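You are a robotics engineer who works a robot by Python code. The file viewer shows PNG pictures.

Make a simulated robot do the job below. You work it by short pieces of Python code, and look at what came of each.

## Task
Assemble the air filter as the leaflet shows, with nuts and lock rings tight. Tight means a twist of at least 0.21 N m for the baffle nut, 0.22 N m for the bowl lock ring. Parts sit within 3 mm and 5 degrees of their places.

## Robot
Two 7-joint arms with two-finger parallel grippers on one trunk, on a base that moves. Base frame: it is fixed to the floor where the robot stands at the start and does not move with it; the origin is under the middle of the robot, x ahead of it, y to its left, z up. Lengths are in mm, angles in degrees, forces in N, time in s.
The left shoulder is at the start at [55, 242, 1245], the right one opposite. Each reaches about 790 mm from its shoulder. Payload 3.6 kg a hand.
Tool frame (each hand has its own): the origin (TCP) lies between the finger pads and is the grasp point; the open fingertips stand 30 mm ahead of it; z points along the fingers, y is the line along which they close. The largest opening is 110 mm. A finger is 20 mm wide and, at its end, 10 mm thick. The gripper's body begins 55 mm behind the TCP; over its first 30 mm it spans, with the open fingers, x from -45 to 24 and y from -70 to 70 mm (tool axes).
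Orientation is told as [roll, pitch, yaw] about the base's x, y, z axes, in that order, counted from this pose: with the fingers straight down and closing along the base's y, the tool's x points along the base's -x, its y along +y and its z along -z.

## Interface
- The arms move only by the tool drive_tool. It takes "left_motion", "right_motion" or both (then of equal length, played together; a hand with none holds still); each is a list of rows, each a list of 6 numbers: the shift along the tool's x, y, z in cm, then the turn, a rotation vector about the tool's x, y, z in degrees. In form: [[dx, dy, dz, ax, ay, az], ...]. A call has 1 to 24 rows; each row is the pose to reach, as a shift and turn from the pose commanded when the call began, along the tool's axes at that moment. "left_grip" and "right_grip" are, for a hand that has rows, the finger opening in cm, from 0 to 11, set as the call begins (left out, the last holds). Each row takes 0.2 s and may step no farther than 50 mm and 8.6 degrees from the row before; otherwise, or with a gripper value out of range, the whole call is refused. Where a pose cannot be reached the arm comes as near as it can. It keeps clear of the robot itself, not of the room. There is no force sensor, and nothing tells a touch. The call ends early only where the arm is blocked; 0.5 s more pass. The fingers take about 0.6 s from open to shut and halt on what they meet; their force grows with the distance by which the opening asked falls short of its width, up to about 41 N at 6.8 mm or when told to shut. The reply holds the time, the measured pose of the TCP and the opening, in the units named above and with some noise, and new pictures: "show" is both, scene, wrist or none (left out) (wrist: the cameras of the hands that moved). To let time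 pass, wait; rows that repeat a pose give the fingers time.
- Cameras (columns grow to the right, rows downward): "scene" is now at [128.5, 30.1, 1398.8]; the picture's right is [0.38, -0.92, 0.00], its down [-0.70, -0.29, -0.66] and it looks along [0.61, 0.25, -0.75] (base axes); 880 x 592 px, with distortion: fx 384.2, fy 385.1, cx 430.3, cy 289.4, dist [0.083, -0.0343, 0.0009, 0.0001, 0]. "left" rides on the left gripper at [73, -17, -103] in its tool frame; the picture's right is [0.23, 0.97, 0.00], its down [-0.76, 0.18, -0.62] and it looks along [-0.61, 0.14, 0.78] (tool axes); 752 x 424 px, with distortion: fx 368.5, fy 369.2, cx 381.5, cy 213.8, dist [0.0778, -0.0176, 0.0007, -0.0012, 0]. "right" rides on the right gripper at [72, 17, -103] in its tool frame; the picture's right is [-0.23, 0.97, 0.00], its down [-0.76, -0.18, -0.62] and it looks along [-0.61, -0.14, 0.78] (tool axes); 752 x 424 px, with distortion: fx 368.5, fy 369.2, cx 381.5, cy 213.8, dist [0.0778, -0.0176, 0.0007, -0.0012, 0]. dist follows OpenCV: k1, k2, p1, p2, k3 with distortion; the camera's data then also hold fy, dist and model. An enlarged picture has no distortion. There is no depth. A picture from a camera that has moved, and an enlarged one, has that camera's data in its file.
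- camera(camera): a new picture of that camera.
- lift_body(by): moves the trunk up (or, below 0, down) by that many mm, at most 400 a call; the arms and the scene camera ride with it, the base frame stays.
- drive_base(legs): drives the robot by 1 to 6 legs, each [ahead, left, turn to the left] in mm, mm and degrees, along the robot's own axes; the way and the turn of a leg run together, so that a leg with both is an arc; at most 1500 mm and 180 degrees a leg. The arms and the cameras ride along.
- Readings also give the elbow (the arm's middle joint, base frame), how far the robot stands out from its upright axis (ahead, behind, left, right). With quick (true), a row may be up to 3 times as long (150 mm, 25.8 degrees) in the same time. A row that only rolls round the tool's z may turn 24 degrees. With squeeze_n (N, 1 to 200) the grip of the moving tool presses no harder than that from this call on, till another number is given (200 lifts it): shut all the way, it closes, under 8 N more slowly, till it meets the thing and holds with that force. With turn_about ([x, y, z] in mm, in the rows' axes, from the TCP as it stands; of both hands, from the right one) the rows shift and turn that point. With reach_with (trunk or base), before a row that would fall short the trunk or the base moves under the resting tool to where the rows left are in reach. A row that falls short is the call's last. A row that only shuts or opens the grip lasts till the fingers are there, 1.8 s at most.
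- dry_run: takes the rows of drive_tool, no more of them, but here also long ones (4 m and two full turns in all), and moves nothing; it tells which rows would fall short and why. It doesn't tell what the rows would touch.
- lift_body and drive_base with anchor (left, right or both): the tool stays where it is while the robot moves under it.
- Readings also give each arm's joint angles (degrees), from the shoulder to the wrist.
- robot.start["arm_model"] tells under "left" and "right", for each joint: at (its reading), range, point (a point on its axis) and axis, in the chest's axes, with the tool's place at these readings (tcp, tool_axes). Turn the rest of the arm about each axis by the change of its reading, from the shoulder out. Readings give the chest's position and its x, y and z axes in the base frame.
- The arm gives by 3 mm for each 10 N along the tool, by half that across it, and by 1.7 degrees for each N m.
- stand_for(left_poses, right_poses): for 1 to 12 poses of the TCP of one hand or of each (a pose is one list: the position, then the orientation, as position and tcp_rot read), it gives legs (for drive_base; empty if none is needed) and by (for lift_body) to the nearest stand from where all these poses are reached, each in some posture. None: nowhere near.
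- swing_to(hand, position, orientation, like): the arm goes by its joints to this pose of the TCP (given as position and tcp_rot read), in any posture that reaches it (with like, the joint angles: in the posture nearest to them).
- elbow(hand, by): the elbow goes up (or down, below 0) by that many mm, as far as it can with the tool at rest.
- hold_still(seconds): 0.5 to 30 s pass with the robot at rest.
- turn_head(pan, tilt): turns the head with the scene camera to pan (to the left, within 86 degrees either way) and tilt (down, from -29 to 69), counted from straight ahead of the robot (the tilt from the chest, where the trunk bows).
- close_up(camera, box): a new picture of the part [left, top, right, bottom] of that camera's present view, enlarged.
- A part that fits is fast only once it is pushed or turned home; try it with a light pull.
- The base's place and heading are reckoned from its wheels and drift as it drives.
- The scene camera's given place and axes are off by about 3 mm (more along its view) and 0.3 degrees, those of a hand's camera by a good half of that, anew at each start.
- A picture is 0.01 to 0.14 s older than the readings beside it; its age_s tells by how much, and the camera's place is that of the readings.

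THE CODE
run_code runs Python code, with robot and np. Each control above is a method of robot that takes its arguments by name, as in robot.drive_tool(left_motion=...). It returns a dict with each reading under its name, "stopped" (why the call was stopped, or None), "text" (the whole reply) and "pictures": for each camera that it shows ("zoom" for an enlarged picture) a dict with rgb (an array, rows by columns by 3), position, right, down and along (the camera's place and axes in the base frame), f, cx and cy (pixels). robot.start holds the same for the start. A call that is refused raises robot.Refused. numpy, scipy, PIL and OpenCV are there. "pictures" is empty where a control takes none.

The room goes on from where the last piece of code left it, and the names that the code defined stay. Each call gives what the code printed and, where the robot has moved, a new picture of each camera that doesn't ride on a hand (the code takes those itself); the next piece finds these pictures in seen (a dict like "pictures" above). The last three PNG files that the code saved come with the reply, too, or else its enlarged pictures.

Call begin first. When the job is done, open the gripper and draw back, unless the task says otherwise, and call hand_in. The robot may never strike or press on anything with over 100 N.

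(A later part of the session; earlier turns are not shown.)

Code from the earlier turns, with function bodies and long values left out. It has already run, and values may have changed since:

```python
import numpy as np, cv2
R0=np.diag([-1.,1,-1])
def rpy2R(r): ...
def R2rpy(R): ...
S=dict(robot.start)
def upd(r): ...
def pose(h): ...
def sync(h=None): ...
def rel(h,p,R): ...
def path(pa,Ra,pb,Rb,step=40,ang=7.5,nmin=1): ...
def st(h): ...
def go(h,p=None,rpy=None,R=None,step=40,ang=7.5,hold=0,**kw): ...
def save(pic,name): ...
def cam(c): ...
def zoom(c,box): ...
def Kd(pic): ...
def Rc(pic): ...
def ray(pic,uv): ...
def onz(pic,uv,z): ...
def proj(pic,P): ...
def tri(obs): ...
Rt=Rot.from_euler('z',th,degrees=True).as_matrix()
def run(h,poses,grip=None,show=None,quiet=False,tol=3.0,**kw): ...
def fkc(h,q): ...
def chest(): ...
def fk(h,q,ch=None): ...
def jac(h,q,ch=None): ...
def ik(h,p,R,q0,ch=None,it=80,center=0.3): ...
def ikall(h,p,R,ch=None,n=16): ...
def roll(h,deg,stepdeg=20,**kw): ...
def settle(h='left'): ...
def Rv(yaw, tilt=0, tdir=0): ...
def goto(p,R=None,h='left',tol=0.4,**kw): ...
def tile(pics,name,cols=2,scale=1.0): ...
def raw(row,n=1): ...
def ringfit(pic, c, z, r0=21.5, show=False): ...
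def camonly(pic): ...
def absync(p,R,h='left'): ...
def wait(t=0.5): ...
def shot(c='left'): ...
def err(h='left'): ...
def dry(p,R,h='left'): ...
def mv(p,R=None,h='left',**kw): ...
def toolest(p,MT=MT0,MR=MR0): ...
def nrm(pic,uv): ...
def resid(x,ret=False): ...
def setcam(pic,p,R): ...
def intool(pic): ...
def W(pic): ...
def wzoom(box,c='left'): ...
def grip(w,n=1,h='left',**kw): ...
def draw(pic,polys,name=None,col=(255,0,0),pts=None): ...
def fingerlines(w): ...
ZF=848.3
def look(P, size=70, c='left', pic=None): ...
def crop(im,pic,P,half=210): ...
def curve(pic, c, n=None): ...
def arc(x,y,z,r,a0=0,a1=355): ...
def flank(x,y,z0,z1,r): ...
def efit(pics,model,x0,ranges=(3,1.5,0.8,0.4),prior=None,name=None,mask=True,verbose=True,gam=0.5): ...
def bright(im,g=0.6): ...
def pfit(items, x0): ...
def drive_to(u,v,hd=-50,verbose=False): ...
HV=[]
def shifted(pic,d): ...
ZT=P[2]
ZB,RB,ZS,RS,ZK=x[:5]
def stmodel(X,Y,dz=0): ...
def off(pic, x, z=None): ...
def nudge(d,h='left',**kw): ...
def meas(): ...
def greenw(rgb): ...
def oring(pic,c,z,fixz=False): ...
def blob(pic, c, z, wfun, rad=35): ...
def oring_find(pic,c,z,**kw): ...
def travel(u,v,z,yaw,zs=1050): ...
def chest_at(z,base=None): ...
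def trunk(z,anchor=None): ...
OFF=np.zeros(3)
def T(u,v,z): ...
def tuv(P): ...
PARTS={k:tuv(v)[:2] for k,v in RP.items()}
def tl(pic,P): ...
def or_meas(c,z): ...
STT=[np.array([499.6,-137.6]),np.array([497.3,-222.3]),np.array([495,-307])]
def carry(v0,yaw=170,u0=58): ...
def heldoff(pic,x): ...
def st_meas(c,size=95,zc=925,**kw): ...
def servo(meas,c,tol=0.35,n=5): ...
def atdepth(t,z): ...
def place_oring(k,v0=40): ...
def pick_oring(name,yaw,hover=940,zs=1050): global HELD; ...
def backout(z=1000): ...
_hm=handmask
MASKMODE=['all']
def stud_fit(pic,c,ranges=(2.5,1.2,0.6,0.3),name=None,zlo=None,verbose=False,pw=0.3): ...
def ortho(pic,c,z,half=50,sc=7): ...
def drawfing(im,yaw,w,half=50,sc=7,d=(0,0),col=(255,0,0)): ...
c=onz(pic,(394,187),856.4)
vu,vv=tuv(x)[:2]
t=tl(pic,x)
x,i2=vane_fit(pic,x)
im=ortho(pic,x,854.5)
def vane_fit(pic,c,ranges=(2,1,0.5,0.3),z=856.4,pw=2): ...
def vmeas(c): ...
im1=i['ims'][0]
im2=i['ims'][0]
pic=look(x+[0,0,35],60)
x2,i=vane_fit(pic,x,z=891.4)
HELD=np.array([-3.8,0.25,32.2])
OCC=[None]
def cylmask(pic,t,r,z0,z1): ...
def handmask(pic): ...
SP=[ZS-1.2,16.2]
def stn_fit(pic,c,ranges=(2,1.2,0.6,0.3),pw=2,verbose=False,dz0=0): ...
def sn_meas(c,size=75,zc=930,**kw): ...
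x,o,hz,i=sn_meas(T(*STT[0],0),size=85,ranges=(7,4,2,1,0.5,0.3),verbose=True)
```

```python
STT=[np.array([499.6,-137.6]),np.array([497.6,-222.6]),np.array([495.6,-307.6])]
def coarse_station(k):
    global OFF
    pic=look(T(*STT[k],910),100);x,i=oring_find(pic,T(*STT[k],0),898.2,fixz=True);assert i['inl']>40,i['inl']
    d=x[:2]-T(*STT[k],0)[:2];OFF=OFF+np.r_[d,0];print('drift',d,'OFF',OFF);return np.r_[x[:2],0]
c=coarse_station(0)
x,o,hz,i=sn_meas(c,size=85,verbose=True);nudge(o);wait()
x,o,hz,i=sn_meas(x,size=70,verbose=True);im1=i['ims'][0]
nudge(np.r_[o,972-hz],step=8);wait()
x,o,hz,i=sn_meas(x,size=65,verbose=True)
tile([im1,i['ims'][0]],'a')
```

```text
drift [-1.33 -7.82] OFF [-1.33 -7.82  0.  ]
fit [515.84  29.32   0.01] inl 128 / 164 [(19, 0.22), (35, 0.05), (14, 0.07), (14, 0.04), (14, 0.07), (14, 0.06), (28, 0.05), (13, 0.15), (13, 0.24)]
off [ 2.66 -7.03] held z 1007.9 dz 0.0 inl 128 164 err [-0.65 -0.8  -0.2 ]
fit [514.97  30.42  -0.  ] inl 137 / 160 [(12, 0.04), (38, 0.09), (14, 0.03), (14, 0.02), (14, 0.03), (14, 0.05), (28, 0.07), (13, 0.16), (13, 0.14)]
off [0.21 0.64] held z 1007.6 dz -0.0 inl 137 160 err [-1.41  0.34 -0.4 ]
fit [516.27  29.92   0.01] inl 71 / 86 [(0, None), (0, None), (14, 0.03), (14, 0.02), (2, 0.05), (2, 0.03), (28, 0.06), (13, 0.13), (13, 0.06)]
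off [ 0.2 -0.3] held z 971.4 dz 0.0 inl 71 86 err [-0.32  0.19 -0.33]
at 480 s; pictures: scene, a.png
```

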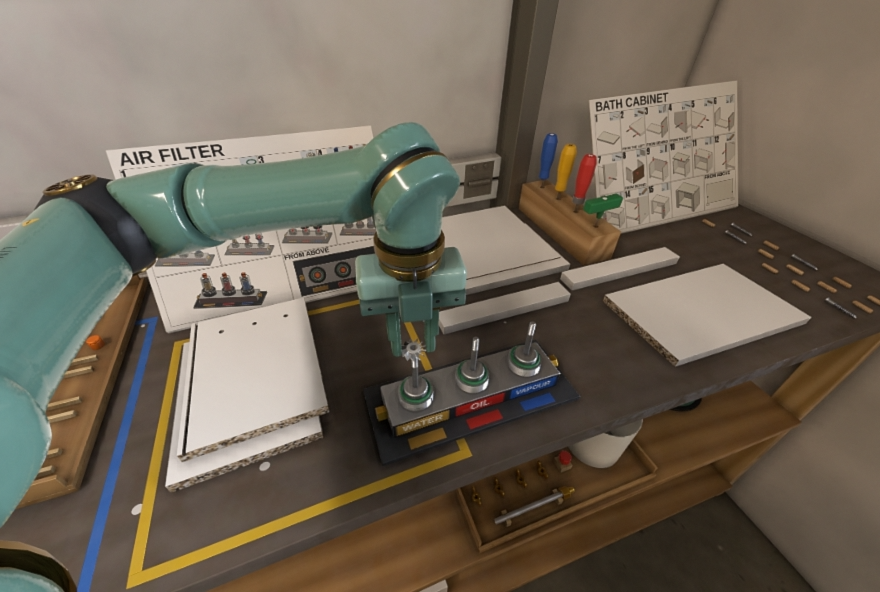

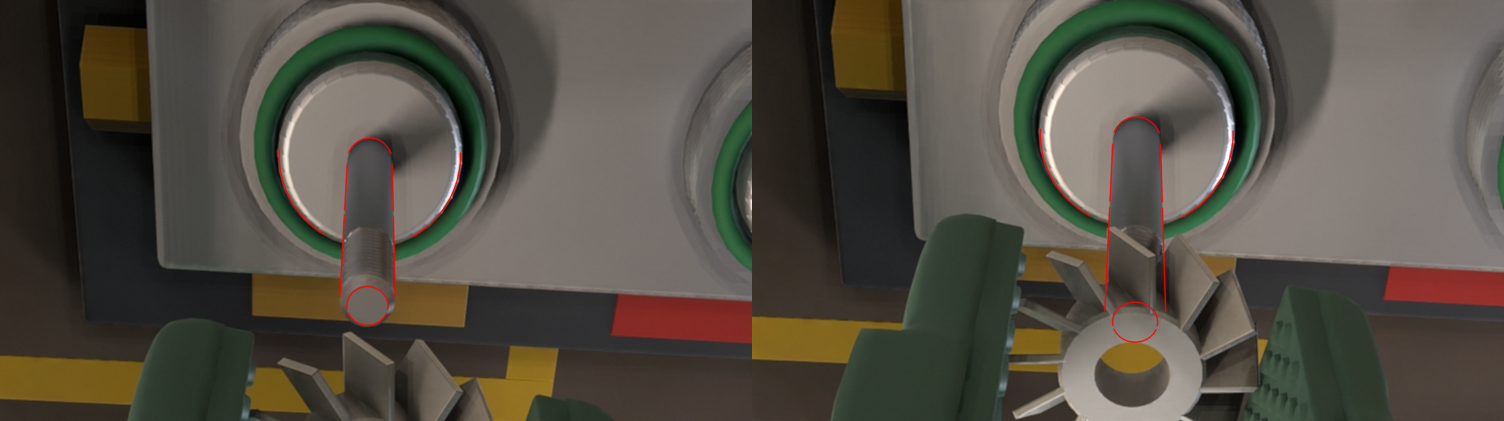

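```python
def heldpic(size=50,dz=0):
    p,R=pose('left');return look(p+R@(HELD-[0,0,dz]),size)
pic=heldpic(50,8);P=pic['tp']+pic['tR']@(HELD-[0,0,8]);xv,iv=vane_fit(pic,P,z=P[2],pw=5);print(tl(pic,xv))
nudge(np.r_[o*0.5,-4],step=2);wait();x,o,hz,i=sn_meas(x,size=65)
nudge(np.r_[o*0.5,-13],step=2);wait();print(err())
pic=heldpic(50,8);P=pic['tp']+pic['tR']@(HELD-[0,0,8]);xv,iv=vane_fit(pic,P,z=P[2],pw=5);print(tl(pic,xv));save(pic,'a')
```

```text
[-3.71  0.25 24.2 ]
off [ 0.06 -0.85] held z 968.0 dz 0.0 inl 63 81 err [-0.92  1.65 -0.63]
[ 0.05  0.47 -0.63  0.21 -0.07 -0.34]
[-3.66  0.2  24.2 ]
at 483 s; pictures: scene, a.png
```

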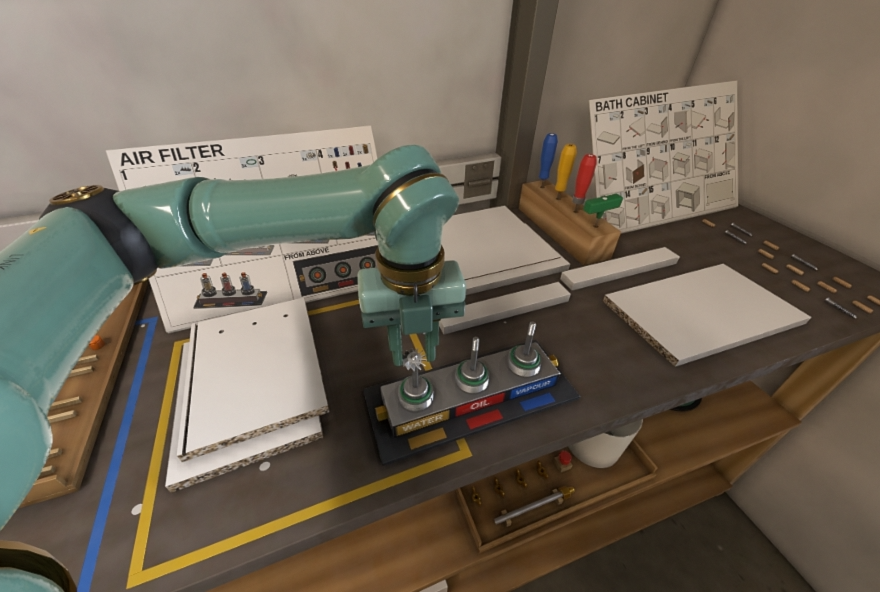

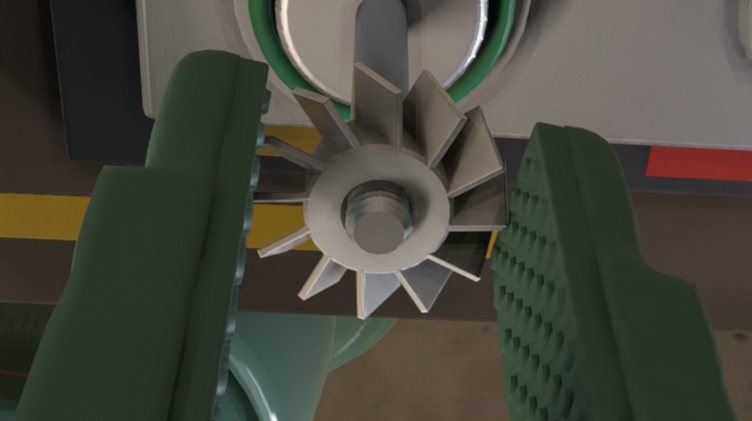

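```python
def hzz():
    p,R=pose('left');return (p+R@HELD)[2]
nudge([0,0,-25],step=3);wait();print(err(),hzz())
nudge([0,0,907-hzz()],step=3);wait();print(err(),hzz())
nudge([0,0,-2],step=1);wait();print(err(),hzz())
pic=heldpic(55,8);im1=pic['rgb']
grip(42);wait();nudge([0,0,70],step=12);wait()
pic=look(np.r_[x[:2],912],55);xv,iv=vane_fit(pic,x,z=913,pw=0.05);print(xv,x)
nudge([0,0,50],step=25);assert mv(T(580,-100,1070));wait()
z=look(T(*STT[0],915),70,'scene');tile([im1,iv['ims'][0]],'a');save(z,'b')
```

```text
[ 1.45 -0.63 -0.23  0.21 -0.07 -0.34] 929.9927403071974
[-0.05  0.27 -1.33  0.21 -0.07 -0.34] 905.8927403071974
[ 0.25 -0.83  0.47  0.21 -0.07 -0.34] 905.6927403071974
[516.3   29.59 913.16] [515.29  30.21   0.01]
at 495 s; pictures: scene, a.png, b.png
```

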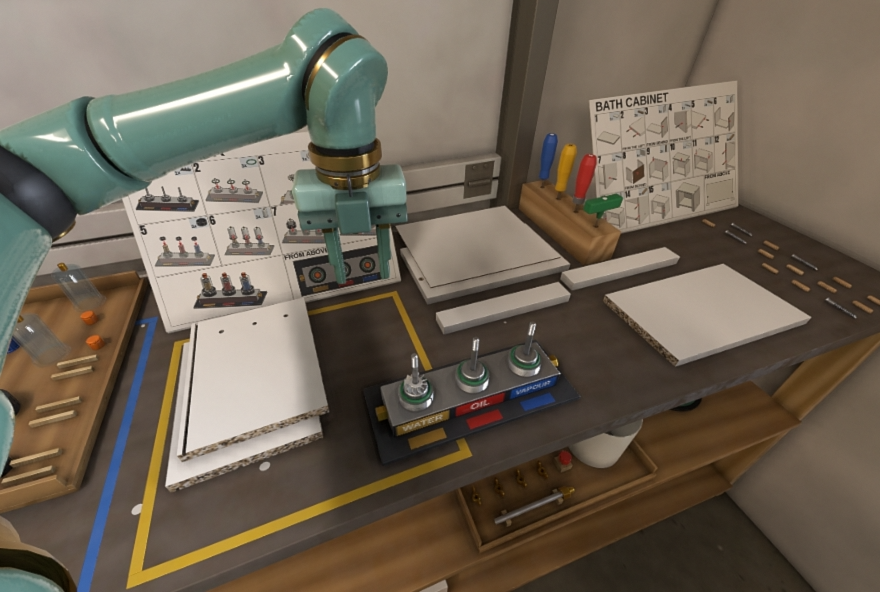

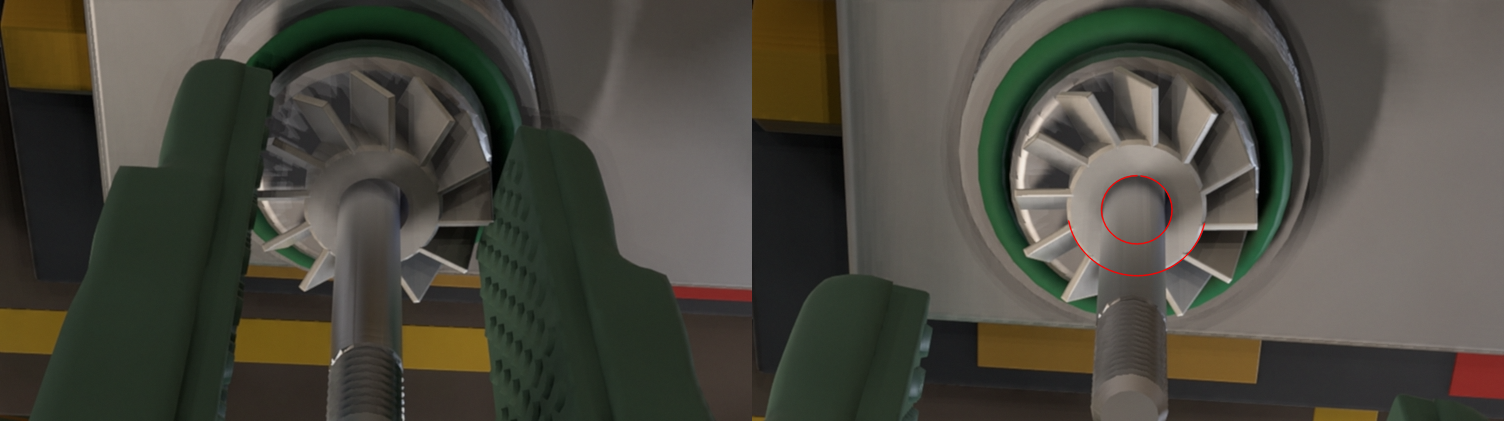

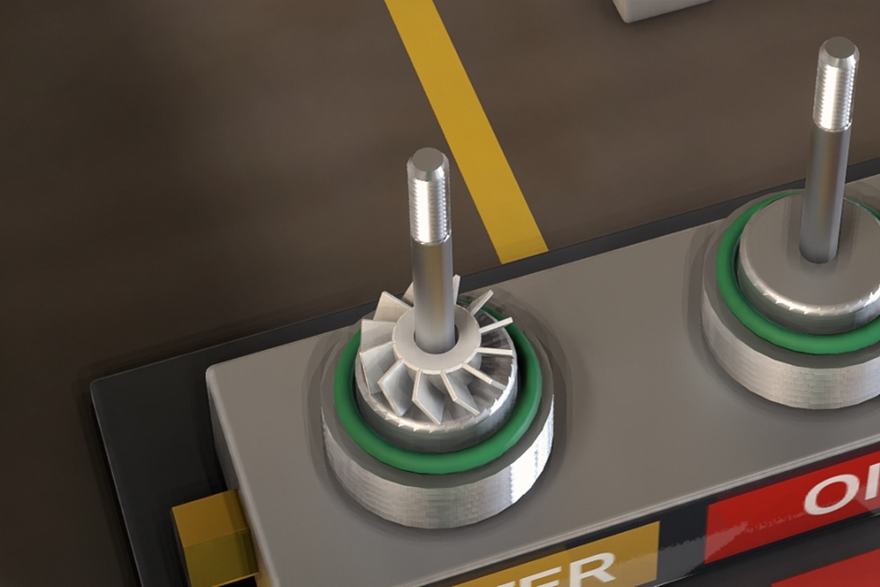

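```python
def edge_search(pic,model,c,rad=14,step=0.7):
    # coarse search over xy for the strongest edges along the model curves
    F=cv2.GaussianBlur(((pic['rgb']/255.)**0.5).astype(np.float32),(0,0),2.0);hm=handmask(pic)
    gx=cv2.Sobel(F,cv2.CV_32F,1,0);gy=cv2.Sobel(F,cv2.CV_32F,0,1);gx[hm]=0;gy[hm]=0
    cs=[curve(pic,q,24) for q in model(c[0],c[1])];P=np.vstack([q[0] for q in cs]);t=np.vstack([q[1] for q in cs])
    uv=proj(pic,P);tv=proj(pic,P+0.1*t)-uv;tv/=np.linalg.norm(tv,axis=1)[:,None];nv=np.c_[-tv[:,1],tv[:,0]]
    Jx=proj(pic,P+[1,0,0])-uv;Jy=proj(pic,P+[0,1,0])-uv
    g=np.arange(-rad,rad+.01,step);DX,DY=[a.ravel() for a in np.meshgrid(g,g)]
    G=(uv[None]+DX[:,None,None]*Jx[None]+DY[:,None,None]*Jy[None]).astype(np.float32)
    a=cv2.remap(gx,G[...,0],G[...,1],cv2.INTER_LINEAR);b=cv2.remap(gy,G[...,0],G[...,1],cv2.INTER_LINEAR)
    s=np.minimum(np.linalg.norm(a*nv[None,:,0,None]+b*nv[None,:,1,None],axis=2),0.15).mean(1);k=s.argmax()
    return np.array([c[0]+DX[k],c[1]+DY[k]])
GEO={'yel':dict(h=39.6,r=12.7,rh=4.5),'red':dict(h=48,r=12.7,rh=4.5),'blue':dict(h=48,r=12.7,rh=4.5)}
def el_model(g,z0=ZF):
    return lambda X,Y,dz=0,dh=0: arc(X,Y,z0+g['h']+dz+dh,g['rh'])+arc(X,Y,z0+g['h']-0.5+dz+dh,g['r'],110,250)+arc(X,Y,z0+0.3+dz,g['r'],-70,70)
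def part_fit(pic,model,c,coarse=0,pw=2,ph=1,ranges=(1.5,0.8,0.5,0.3),verbose=False):
    if coarse: c=edge_search(pic,model,c,coarse)
    return efit([pic],lambda x:model(*x),[c[0],c[1],0,0],ranges=ranges,prior=lambda x:[x[2]*pw,x[3]*ph],verbose=verbose)
def pmeas(model,c,ztop,size=60,zc=None,**kw):
    pic=look(np.r_[c[:2],zc or ztop-8],size);x,i=part_fit(pic,model,c,**kw);P=np.r_[x[:2],ztop+x[2]+x[3]];i['t']=tl(pic,P);i['pic']=pic
    o,hz=heldoff(pic,x);print('top in tool',i['t'],'dz,dh',x[2:],'off',o,'inl',i['inl'],i['n'],'tcpz',round(pic['tp'][2],1));return x,o,hz-x[2],i
def relocate(name,x):
    global OFF
    d=x[:2]-T(*PARTS[name],0)[:2];print('drift',d)
carry(700)
g=GEO['yel'];u,v=PARTS['yel'];HELD=np.array([0,0,30.])
travel(u,v,965,180);grip(38,squeeze_n=200)
x,o,hz,i=pmeas(el_model(g),T(u,v,0),ZF+g['h'],size=80,coarse=16,ph=0.2,verbose=True);relocate('yel',x);save(i['ims'][0],'a')
```

```text
base [ 40.08 704.05   0.  ] -49.9 [514.0, 319.0, 576.0, 568.0]
fit [400.71 709.46   0.01  -2.55] inl 98 / 127 [(71, 0.06), (28, 0.15), (28, 0.08)]
top in tool [ 3.61 -3.4  80.95] dz,dh [ 0.01 -2.55] off [2.32 4.5 ] inl 98 127 tcpz 966.3
drift [1.64 3.78]
at 504 s; pictures: scene, a.png
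```

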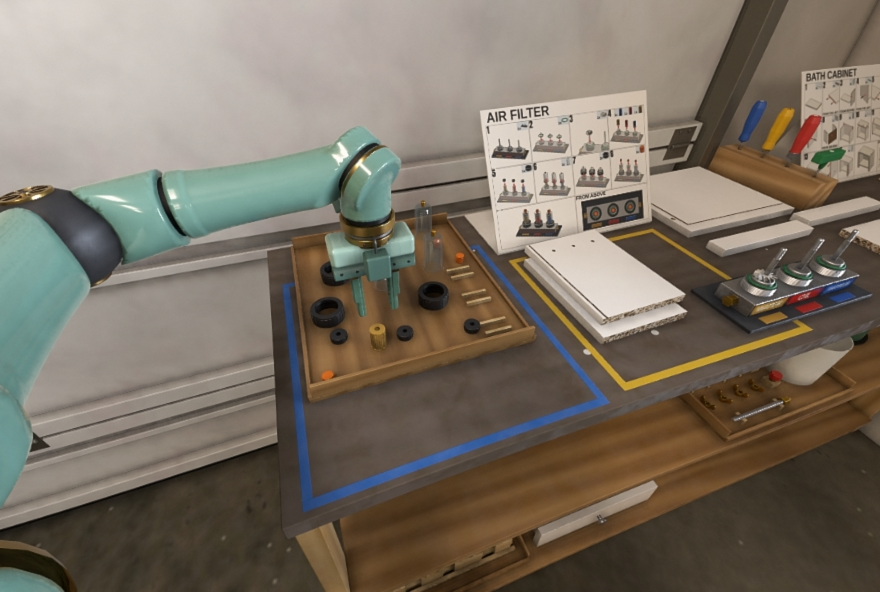

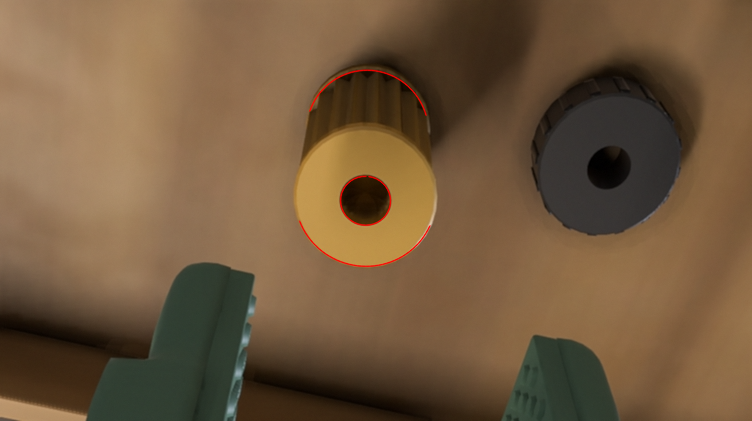

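```python
GEO['yel']['h']=40
def el_model(g,z0=ZF):
    return lambda X,Y,dz=0,dh=0: arc(X,Y,z0+g['h']+dz+dh,g['rh'])+arc(X,Y,z0+g['h']-0.5+dz+dh,g['r'],110,250)+arc(X,Y,z0+2+dz,g['r'],-50,50)
def pick_el(name,x,depth=24):
    global HELD
    g=GEO[name];zt=ZF+g['h'];HELD=np.array([0,0,30.]);mdl=el_model(g)
    meas=lambda c:pmeas(mdl,c,zt,size=65,zc=zt-15,ph=3,ranges=(2,1,0.5,0.3),coarse=4)
    x,o,hz,i=meas(x);nudge(o);nudge([0,0,zt+6-hz],step=10);wait()
    x,o,hz,i=meas(x);nudge(o);nudge([0,0,zt-depth-hz],step=6);wait()
    x,o,hz,i=servo(meas,x,0.6,3);im1=i['ims'][0]
    print('w',grip(0,squeeze_n=15));wait()
    x,o,hz,i=meas(x);t=i['t'];HELD=t+[0,0,g['h']];im2=i['ims'][0]
    nudge([0,0,25],step=6);wait()
    x2,o,hz,i=pmeas(el_model(g,ZF+25),x,zt+25,size=65,zc=zt+10,ph=3,coarse=3,verbose=True);print('same ray',atdepth(i['t'],t[2]),t,S['left_gripper_width'])
    OCC[0]=[(13.5,t[2]-1,HELD[2]+1)]
    tile([im1,im2,i['ims'][0]],'a')
pick_el('yel',x)
```

```text
top in tool [ 4.07 -3.47 79.72] dz,dh [ 0.02 -1.72] off [2.73 4.72] inl 112 119 tcpz 966.3
top in tool [-1.91 -0.38 35.94] dz,dh [ 0.03 -1.71] off [-1.91 -0.27] inl 117 119 tcpz 922.6
top in tool [-0.06 -0.83  7.11] dz,dh [ 0.03 -1.68] off [-0.37  0.66] inl 117 119 tcpz 893.8
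top in tool [0.89 0.68 6.64] dz,dh [ 2.52 -2.35] off [ 1.08 -0.44] inl 118 119 tcpz 895.1
top in tool [-0.04 -1.02  7.19] dz,dh [ 2.09 -2.3 ] off [-0.39  0.86] inl 115 119 tcpz 895.3
w 24.4
top in tool [-0.97  0.48  8.42] dz,dh [ 0.03 -1.45] off [-0.67 -0.77] inl 109 112 tcpz 895.3
fit [401.06 711.34  -0.02   0.6 ] inl 112 / 112 [(71, 0.04), (21, 0.04), (20, 0.04)]
top in tool [0.63 0.11 6.07] dz,dh [-0.02  0.6 ] off [1.56 0.91] inl 112 112 tcpz 920.0
same ray [-0.91  0.48  8.42] [-0.97  0.48  8.42] 24.4
at 515 s; pictures: scene, a.png
```

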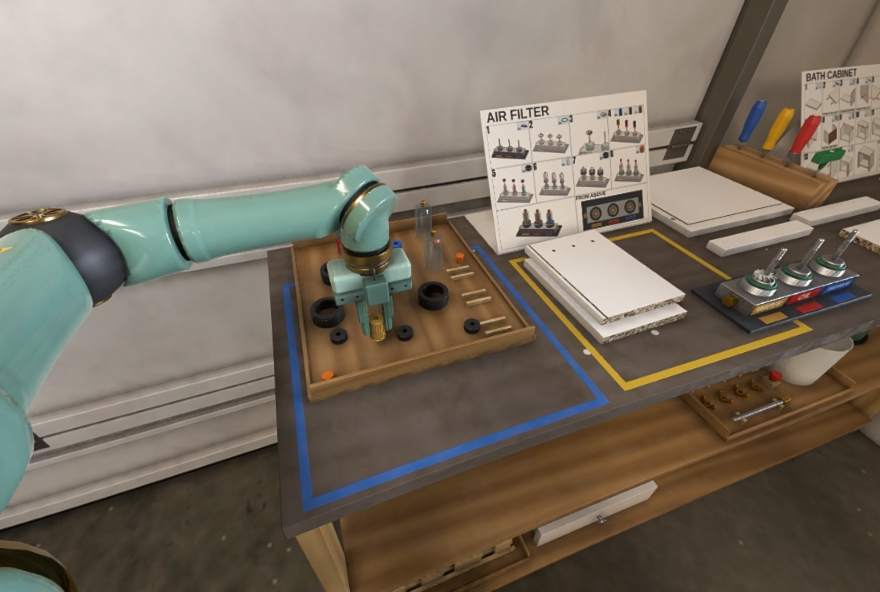

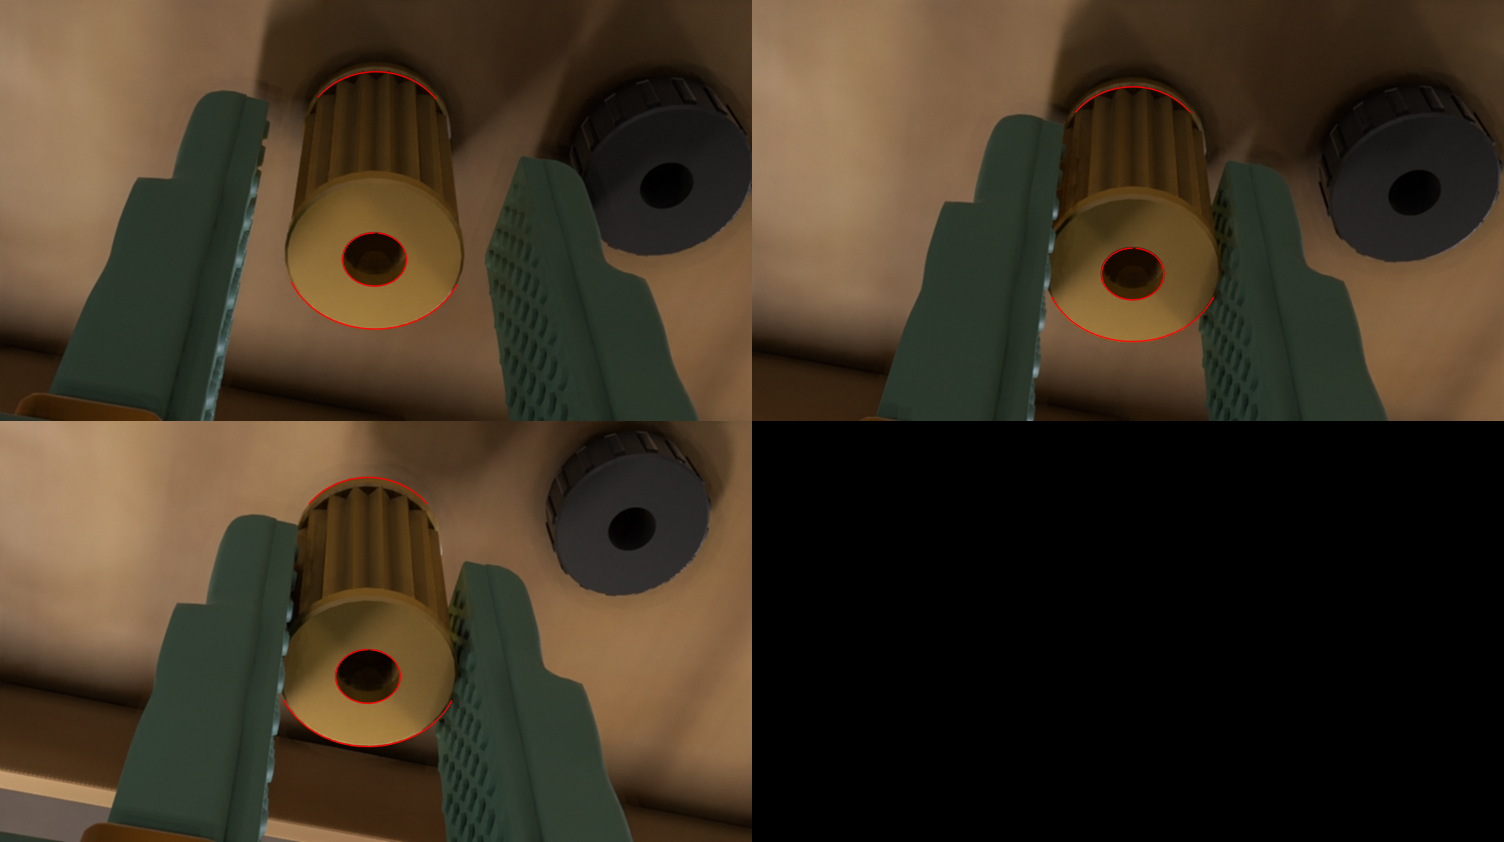

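```python
def hard(v,n=30): return np.repeat(np.array(v,float)*0.25/np.sqrt(n),n)   # priors that the robust loss does not cut off
def part_fit(pic,model,c,coarse=0,pw=2,ph=1,ranges=(1.5,0.8,0.5,0.3),verbose=False):
    if coarse: c=edge_search(pic,model,c,coarse)
    return efit([pic],lambda x:model(*x),[c[0],c[1],0,0],ranges=ranges,prior=lambda x:hard([x[2]*pw*4,x[3]*ph*4],400),verbose=verbose)
def tpic(pic):
    # the picture in an upright frame fixed to the tool: x=-tool x, y=tool y, z=-tool z
    return setcam(pic,np.zeros(3),R0)
def held_el(name,zb,t0):
    g=GEO[name];p,R=pose('left');pic=look(p+R@np.array([0,0,zb-g['h']/2]),62);q=tpic(pic)
    m=lambda x: arc(x[0],x[1],-zb+x[2],x[4])+arc(x[0],x[1],-zb+x[2]-0.5,x[3],110,250)+arc(x[0],x[1],-zb+0.3,x[3],-70,70)
    x,i=efit([q],m,[-t0[0],t0[1],g['h']-0.5,g['r'],4.5],ranges=(0.7,0.5,0.3));return x,i
x,i=held_el('yel',47.0,atdepth([-0.95,0.48,8.42],7.5));save(i['ims'][0],'a')
```

```text
fit [ 0.07  0.29 39.89 12.73  4.49] inl 116 / 118 [(71, 0.01), (21, 0.04), (26, 0.02)]
at 515 s; pictures: a.png
```

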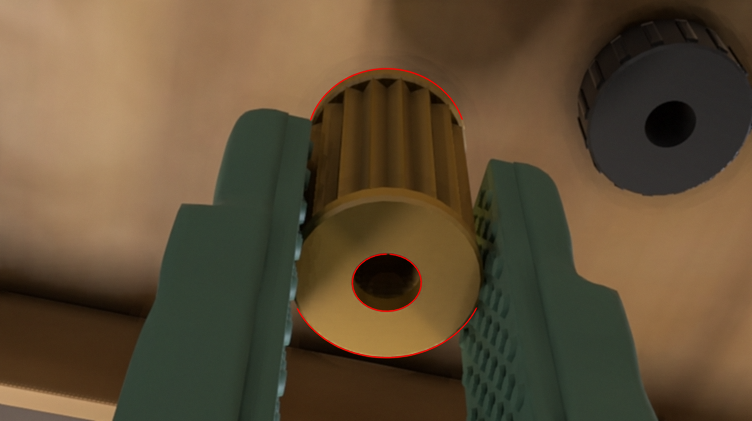

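```python
HELD=np.array([-0.07,0.29,47.0]);OCC[0]=[(13.5,6,48)]
STATE=[913.0,ZS,ZS]   # height where the bare stud begins
KK=[0]
def stn_model(k):
    zb=STATE[k]
    def m(X,Y,dz=0):
        c=arc(X,Y,ZT+dz,2.9,110,250)+arc(X,Y,ZT+dz,2.9,-100,100)+flank(X,Y,zb+2+dz,(zb+ZT)/2+dz,3.97)+flank(X,Y,(zb+ZT)/2+dz,ZT-2.5+dz,3.97)+arc(X,Y,ZB+dz,RB,-110,110)
        if zb==ZS: c+=arc(X,Y,ZS+dz,4,-70,70)+arc(X,Y,SP[0]+dz,SP[1],85,150)+arc(X,Y,SP[0]+dz,SP[1],210,275)
        return c
    return m
def stn_fit(pic,c,ranges=(1.5,1.0,0.6,0.3),pw=2,verbose=False,dz0=0,coarse=0):
    m=stn_model(KK[0]);MASKMODE[0]='held'
    try:
        if coarse: c=edge_search(pic,m,c,coarse,0.4)
        return efit([pic],lambda x:m(*x),[c[0],c[1],dz0],ranges=ranges,prior=lambda x:[(x[2]-dz0)*pw],verbose=verbose)
    finally: MASKMODE[0]='all'
def approach(k,v0,gap=45,yaw=170,size=85):
    KK[0]=k;carry(v0,yaw)
    travel(*STT[k],ZT+gap+HELD[2],yaw,zs=1070)
    c=coarse_station(k)
    x,o,hz,i=sn_meas(c,size=size,coarse=3);nudge(o);wait()
    x,o,hz,i=sn_meas(x,size=size-10,coarse=2,verbose=True);return x,o,hz,i
x,o,hz,i=approach(0,50);im1=i['ims'][0]
nudge(np.r_[o,970-hz],step=8);wait()
x,o,hz,i=sn_meas(x,size=65,zc=925,coarse=2,verbose=True)
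tile([im1,i['ims'][0]],'a')
```

```text
base [51.16 18.8   0.  ] -49.7 [531.0, 319.0, 572.0, 569.0]
drift [ 3.66 -3.1 ] OFF [  2.33 -10.92   0.  ]
off [ 4.02 -2.17] held z 1011.9 dz 0.0 inl 127 163 err [ 0.17 -0.38  0.23]
fit [520.37  27.44   0.43] inl 137 / 163 [(28, 0.03), (35, 0.06), (14, 0.06), (14, 0.04), (14, 0.05), (14, 0.11), (44, 0.08)]
off [ 0.06 -0.13] held z 1011.4 dz 0.4 inl 137 163 err [ 0.35 -0.21  0.23]
fit [520.12  27.02   0.  ] inl 44 / 66 [(0, None), (0, None), (13, 0.09), (14, 0.08), (0, None), (1, 0.45), (38, 0.14)]
off [ 1.31 -1.06] held z 970.3 dz 0.0 inl 44 66 err [-0.11  0.52  0.39]
at 530 s; pictures: scene, a.png
```

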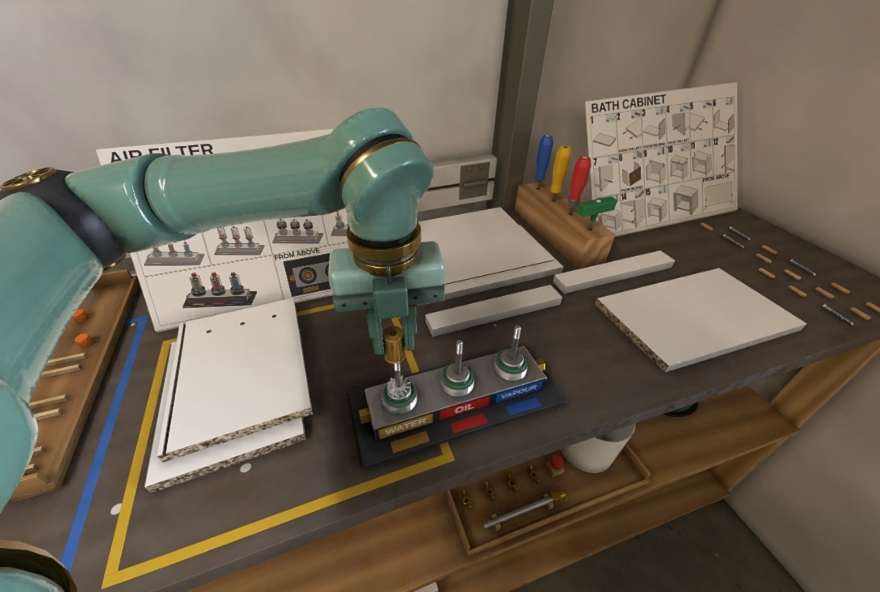

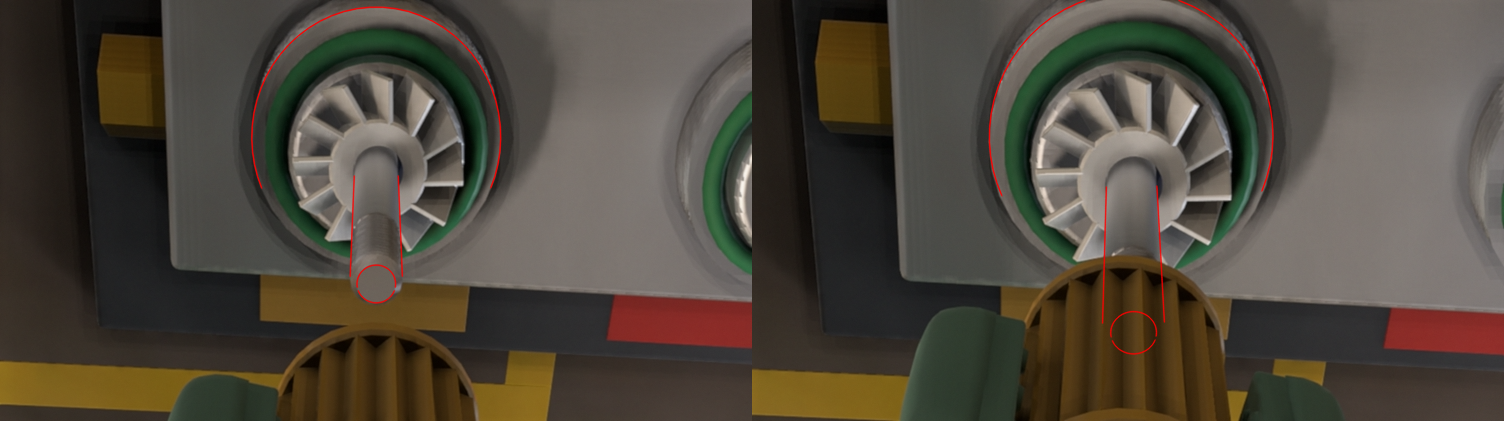

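```python
m2=lambda c:sn_meas(c,size=75,zc=915,coarse=2)
def insert_el(x,k,name):
    x,o,hz,i=servo(m2,x,0.4,6);im1=i['ims'][0]
    nudge([0,0,963.5-hz],step=1.5);wait();print(err(),hzz())
    x,o,hz,i=m2(x)
    nudge(np.r_[np.clip(o,-1,1)*0.5,-10],step=2);wait();e=err();print(e,hzz())
    xx,ii=held_el(name,HELD[2],HELD);tile([im1,i['ims'][0],ii['ims'][0]],'a');return x
x=insert_el(x,0,'yel')
```

```text
off [ 2.87 -0.24] held z 970.3 dz -0.0 inl 32 77 err [-0.11  0.52  0.39]
off [-0.3   0.24] held z 970.4 dz -0.0 inl 32 68 err [0.32 1.45 0.49]
[-0.38  0.15  2.79  0.1   0.02 -0.04] 965.9995654398493
off [0.04 0.84] held z 966.2 dz -0.0 inl 33 65 err [-0.38  0.15  2.79]
STOPPED/SHORT None 10.894366054512604 0.3447753041375852
time_s: 534.5
left_position: [522.7, 27.7, 1011.1]
left_tcp_rot: [0.1, 0.3, -170.6]
left_gripper_width: 24.8
left_joint angles: [88.8, 56.3, -72.9, 122.4, -134.3, 124.9, 60.9]
left_elbow: [520.6, 309.9, 1147.1]
right_position: [222.6, -402.6, 1121.8]
right_tcp_rot: [7.8, 6.9, 20.6]
right_gripper_width: 110.1
right_joint angles: [147.5, 58.2, -122.7, 118.4, 162.8, -116.4, 41.7]
right_elbow: [-21.7, -505.8, 1303.4]
left joints allow a turn about the tool's z of: [240.0, -130.0]
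trunk travel left (down, up): [-291.0, 472.0]
robot x, y, heading: [40.5, 27.2, -30.2]
stands out: [484.0, 319.0, 554.0, 569.0]
chest position: [90.5, -1.4, 1178.6]
chest axes: [[0.856, -0.4932, -0.1548], [0.4993, 0.8664, 0.0003], [0.134, -0.0776, 0.9879]]
head pan, tilt: [30.0, 40.0]
Traceback (most recent call last):
  File "code71", line 7, in insert_el
    nudge(np.r_[np.clip(o,-1,1)*0.5,-10],step=2);wait();e=err();print(e,hzz())
    ~~~~~^^^^^^^^^^^^^^^^^^^^^^^^^^^^^^^^^^^^^^^
  File "code38", line 12, in nudge
    p,R=CMD[h];go(h,p+np.r_[d,0][:3],quiet=True,**kw)
               ~~^^^^^^^^^^^^^^^^^^^^^^^^^^^^^^^^^^^^
  File "code2", line 46, in go
    return run(h,ps+[ps[-1]]*hold,**kw)
  File "code9", line 15, in run
    print('STOPPED/SHORT',r['stopped'],ep,er); print(r['text']); sync(h); raise RuntimeError('stopped')
                                                                          ^^^^^^^^^^^^^^^^^^^^^^^^^^^^^
RuntimeError: stopped
at 534 s; pictures: scene, 1025_zoom.png, 1029_zoom.png, 1033_zoom.png
```

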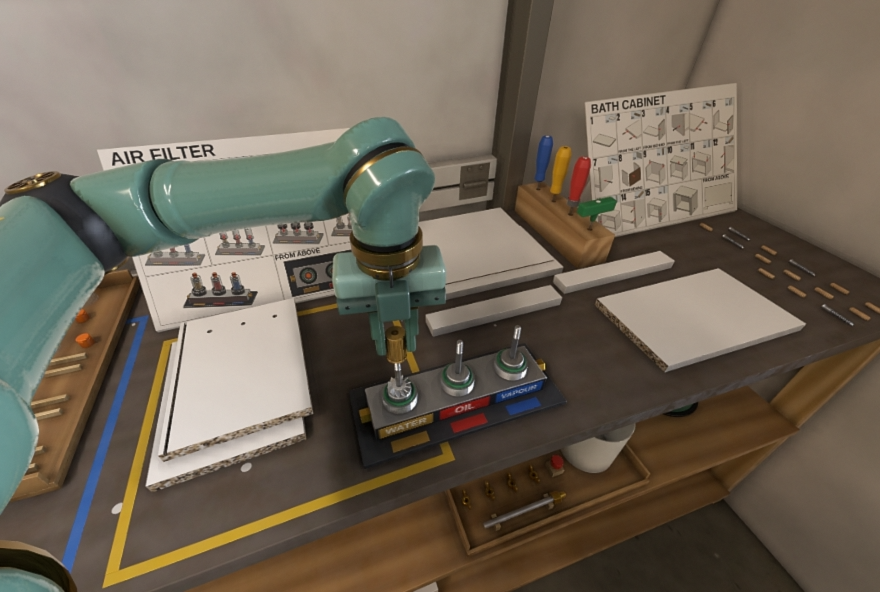

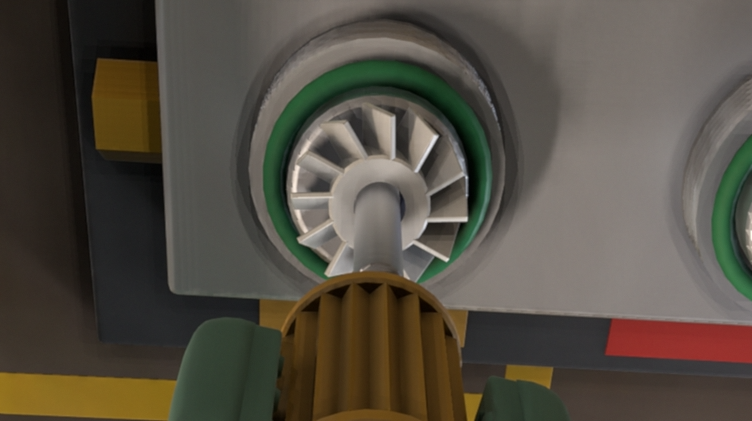

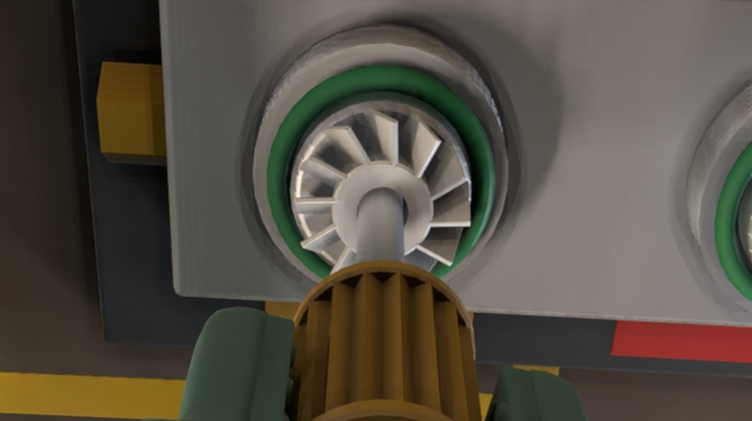

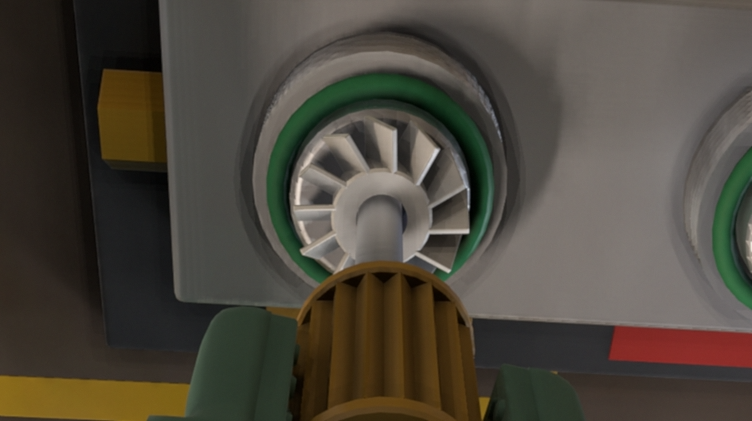

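```python
upd(robot.drive_tool(left_motion=[[0,0,-0.6*k,0,0,0] for k in range(1,7)]));wait();sync();st('left')
absync(np.r_[x[:2],1050],Rv(170));wait()
p,R=pose('left');pic=look(p+R@np.array([0,0,27]),62);q=tpic(pic)
g=GEO['yel']
m=lambda x: arc(x[0],x[1],x[2]+40,4.5)+arc(x[0],x[1],x[2]+39.5,12.73,110,250)+arc(x[3],x[4],x[2]+0.3,12.73,-70,70)
xx,i=efit([q],m,[0,0.3,-45,0,0.3],ranges=(2,1,0.5,0.3));save(i['ims'][0],'a')
```

```text
left [ 523.2   28.1 1037.7] [  -0.1    0.  -170.5] w 24.7 q [  93.1   55.9  -72.3  121.9 -132.3  128.8   59. ] t 536.5
fit [ -2.21  -0.12 -42.72   0.22   0.2 ] inl 104 / 116 [(71, 0.03), (21, 0.09), (24, 0.04)]
at 538 s; pictures: scene, a.png
```

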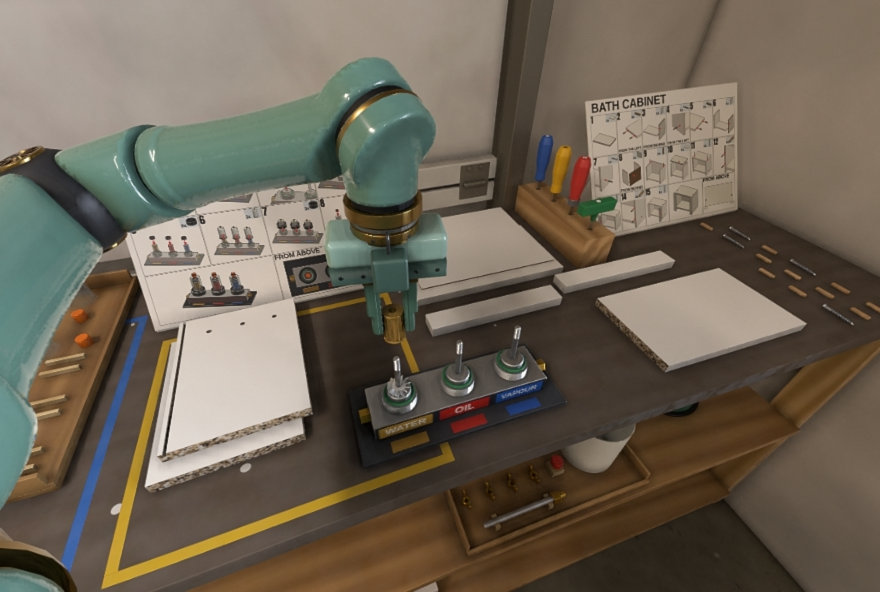

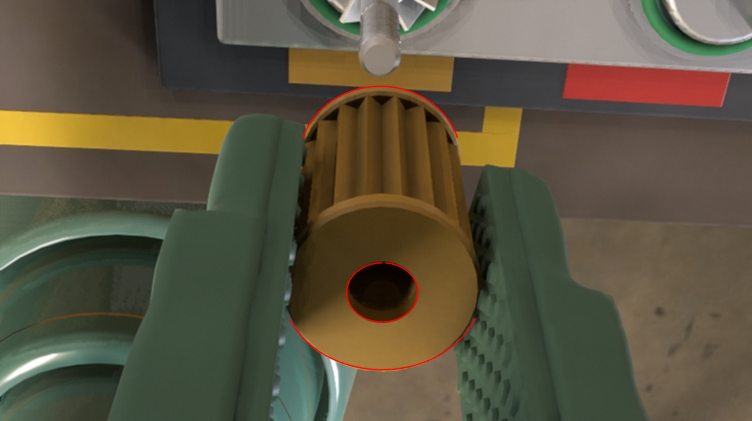

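```python
Pt,e=tri([(HV[2],(518,762-421)),(HV[1],(1466-752,192)),(HV[3],(1022-752,766-421)),(HV[4],(68,1026-842))]);print(Pt,e);ZTAB=Pt[2]
assert mv(T(630,-80,1050),Rv(170));assert mv(T(630,-80,ZTAB+44.6+10),step=15);wait()
nudge([0,0,-8],step=2);wait();print(err())
nudge([0,0,-2.5],step=1);wait();print(err(),pose('left')[0])
grip(38,squeeze_n=200);wait(1.0)
def el_model(g,z0=ZF):
    return lambda X,Y,dz=0,dh=0: arc(X,Y,z0+g['h']+dz+dh,g['rh'])+arc(X,Y,z0+g['h']-0.5+dz+dh,12.73,110,250)
x,o,hz,i=pmeas(el_model(GEO['yel'],ZTAB),pose('left')[0],ZTAB+40,size=65,zc=ZTAB+25,coarse=6,verbose=True);save(i['ims'][0],'a')
```

```text
[453.72 -37.58 841.53] [[-2.5, -0.9], [-0.9, -2.9], [-1.2, -0.5], [-2.5, 3.8]]
[ 0.69 -0.57 -1.13  0.1   0.02 -0.04]
[ 0.09  0.33 -0.33  0.1   0.02 -0.04] [622.9 124.7 885.3]
fit [622.61 124.46  -0.04  -0.15] inl 91 / 99 [(71, 0.03), (28, 0.08)]
top in tool [-0.7   0.3   5.02] dz,dh [-0.04 -0.15] off [-0.59 -0.2 ] inl 91 99 tcpz 886.4
at 547 s; pictures: scene, a.png
```

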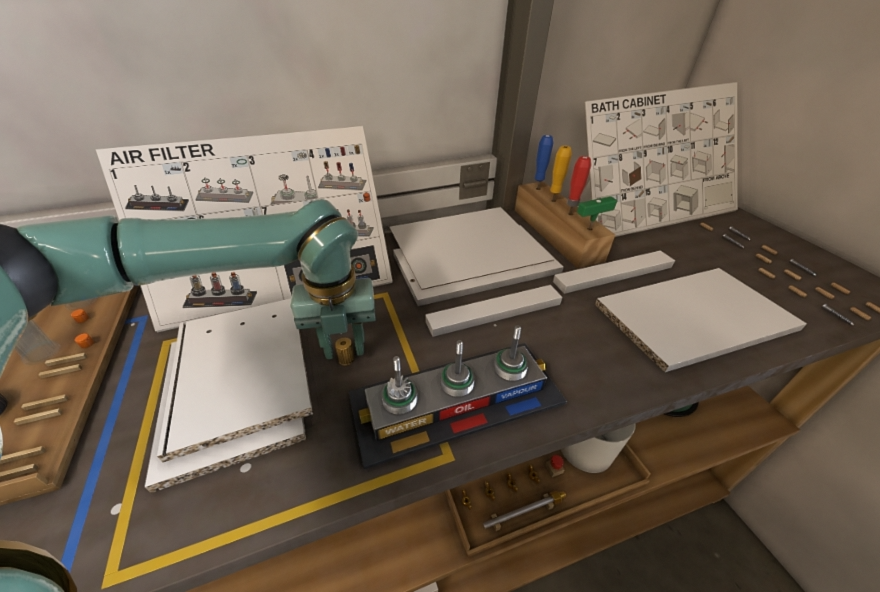

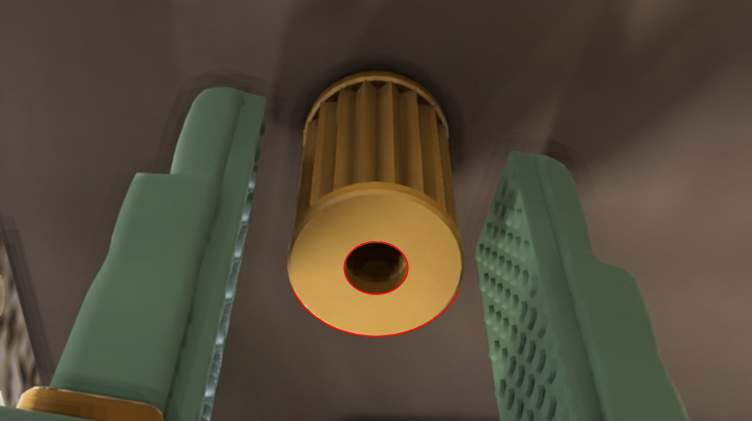

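```python
def held_el(name,t0,verbose=True):
    g=GEO[name];h=g['h']-0.1;p,R=pose('left');pic=look(p+R@np.array([0,0,t0[2]-h/2]),64);q=tpic(pic)
    m=lambda x: arc(x[0],x[1],x[2]+h,4.49)+arc(x[0],x[1],x[2]+h-0.5,12.73,110,250)+arc(x[0],x[1],x[2]+0.3,12.73,-70,70)
    x,i=efit([q],m,[-t0[0],t0[1],-t0[2]],ranges=(0.8,0.5,0.3),verbose=verbose);return np.array([-x[0],x[1],-x[2]]),i
print(grip(0,squeeze_n=12));wait();z0=W(shot())['tp'][2]-ZTAB
nudge([0,0,25],step=6);wait()
t,i=held_el('yel',[-0.7,0.3,z0]);print(t,z0);im0=i['ims'][0]
HELD=t;OCC[0]=[(13.5,t[2]-41,t[2]+1)]
def or_outer(pic,c,r=None,z=898.2):
    g=np.clip(greenw(pic['rgb']),0.12,0.45).astype(np.float32)
    q=dict(pic);q['rgb']=np.repeat(((g-0.12)/0.33*255)[...,None],3,2).astype(np.uint8)
    m=lambda x: arc(x[0],x[1],z,x[2],-120,120)
    MASKMODE[0]='held'
    try: x,i=efit([q],m,[c[0],c[1],21.15],ranges=(1.6,1.0,0.5,0.3),verbose=False,gam=1)
    finally: MASKMODE[0]='all'
    i['ims']=[draw(pic,[curve(pic,c,40)[0] for c in m(x)])];return x,i
DOR={}
def ref_meas(c):
    x,o,hz,i=sn_meas(c,size=85,zc=922,coarse=2)
    xo,io=or_outer(i['pic'],x);DOR[KK[0]]=x[:2]-xo[:2];print('  ring ref',DOR[KK[0]],xo[2],io['inl'],io['n']);return x,o,hz,i
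def lo_meas(c):
    pic=look(np.r_[c[:2],910],70);d=DOR[KK[0]];xo,io=oring_find(pic,c,898.2,fixz=True);xo,i=or_outer(pic,xo);x=np.r_[xo[:2]+d,0];o,hz=heldoff(pic,x)
    print('lo off',o,'held z',round(hz,1),'r',round(xo[2],2),'inl',i['inl'],i['n'],'err',err()[:3]);assert i['inl']>0.6*i['n'] and i['n']>25
    i['ims']=[draw(dict(pic,rgb=i['ims'][0]),[curve(pic,q,40)[0] for q in flank(x[0],x[1],915,965,3.97)])];return x,o,hz,i
KK[0]=0;travel(*STT[0],ZT+42+HELD[2],170);c=coarse_station(0)
x,o,hz,i=ref_meas(c);nudge(o);wait();x,o,hz,i=ref_meas(x);im1=i['ims'][0]
x,o,hz,i=lo_meas(x)
nudge(np.r_[o,970-hz],step=8);wait()
x,o,hz,i=servo(lo_meas,x,0.4,6)
tile([im0,im1,i['ims'][0]],'a')
```

```text
24.6
fit [  1.7    0.31 -44.95] inl 113 / 117 [(71, 0.02), (22, 0.02), (24, 0.11)]
[-1.7   0.31 44.95] 44.43100954798399
drift [0.48 0.53] OFF [  2.81 -10.39   0.  ]
off [2.16 0.14] held z 1008.8 dz 0.0 inl 133 163 err [-0.88  2.32 -0.42]
  ring ref [ 0.28 -0.34] 20.677857159627397 33 48
off [0.33 0.84] held z 1008.3 dz 1.7 inl 131 162 err [ 0.05 -0.92  1.88]
  ring ref [ 0.74 -0.21] 20.757044453523783 31 48
lo off [0.3  0.82] held z 1010.0 r 20.77 inl 31 48 err [ 0.05 -0.92  1.88]
lo off [ 0.72 -1.79] held z 968.9 r 21.24 inl 46 48 err [-0.85  1.37  0.73]
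lo off [-0.14  0.25] held z 968.9 r 21.25 inl 46 48 err [0.24 2.16 0.33]
at 559 s; pictures: scene, a.png
```

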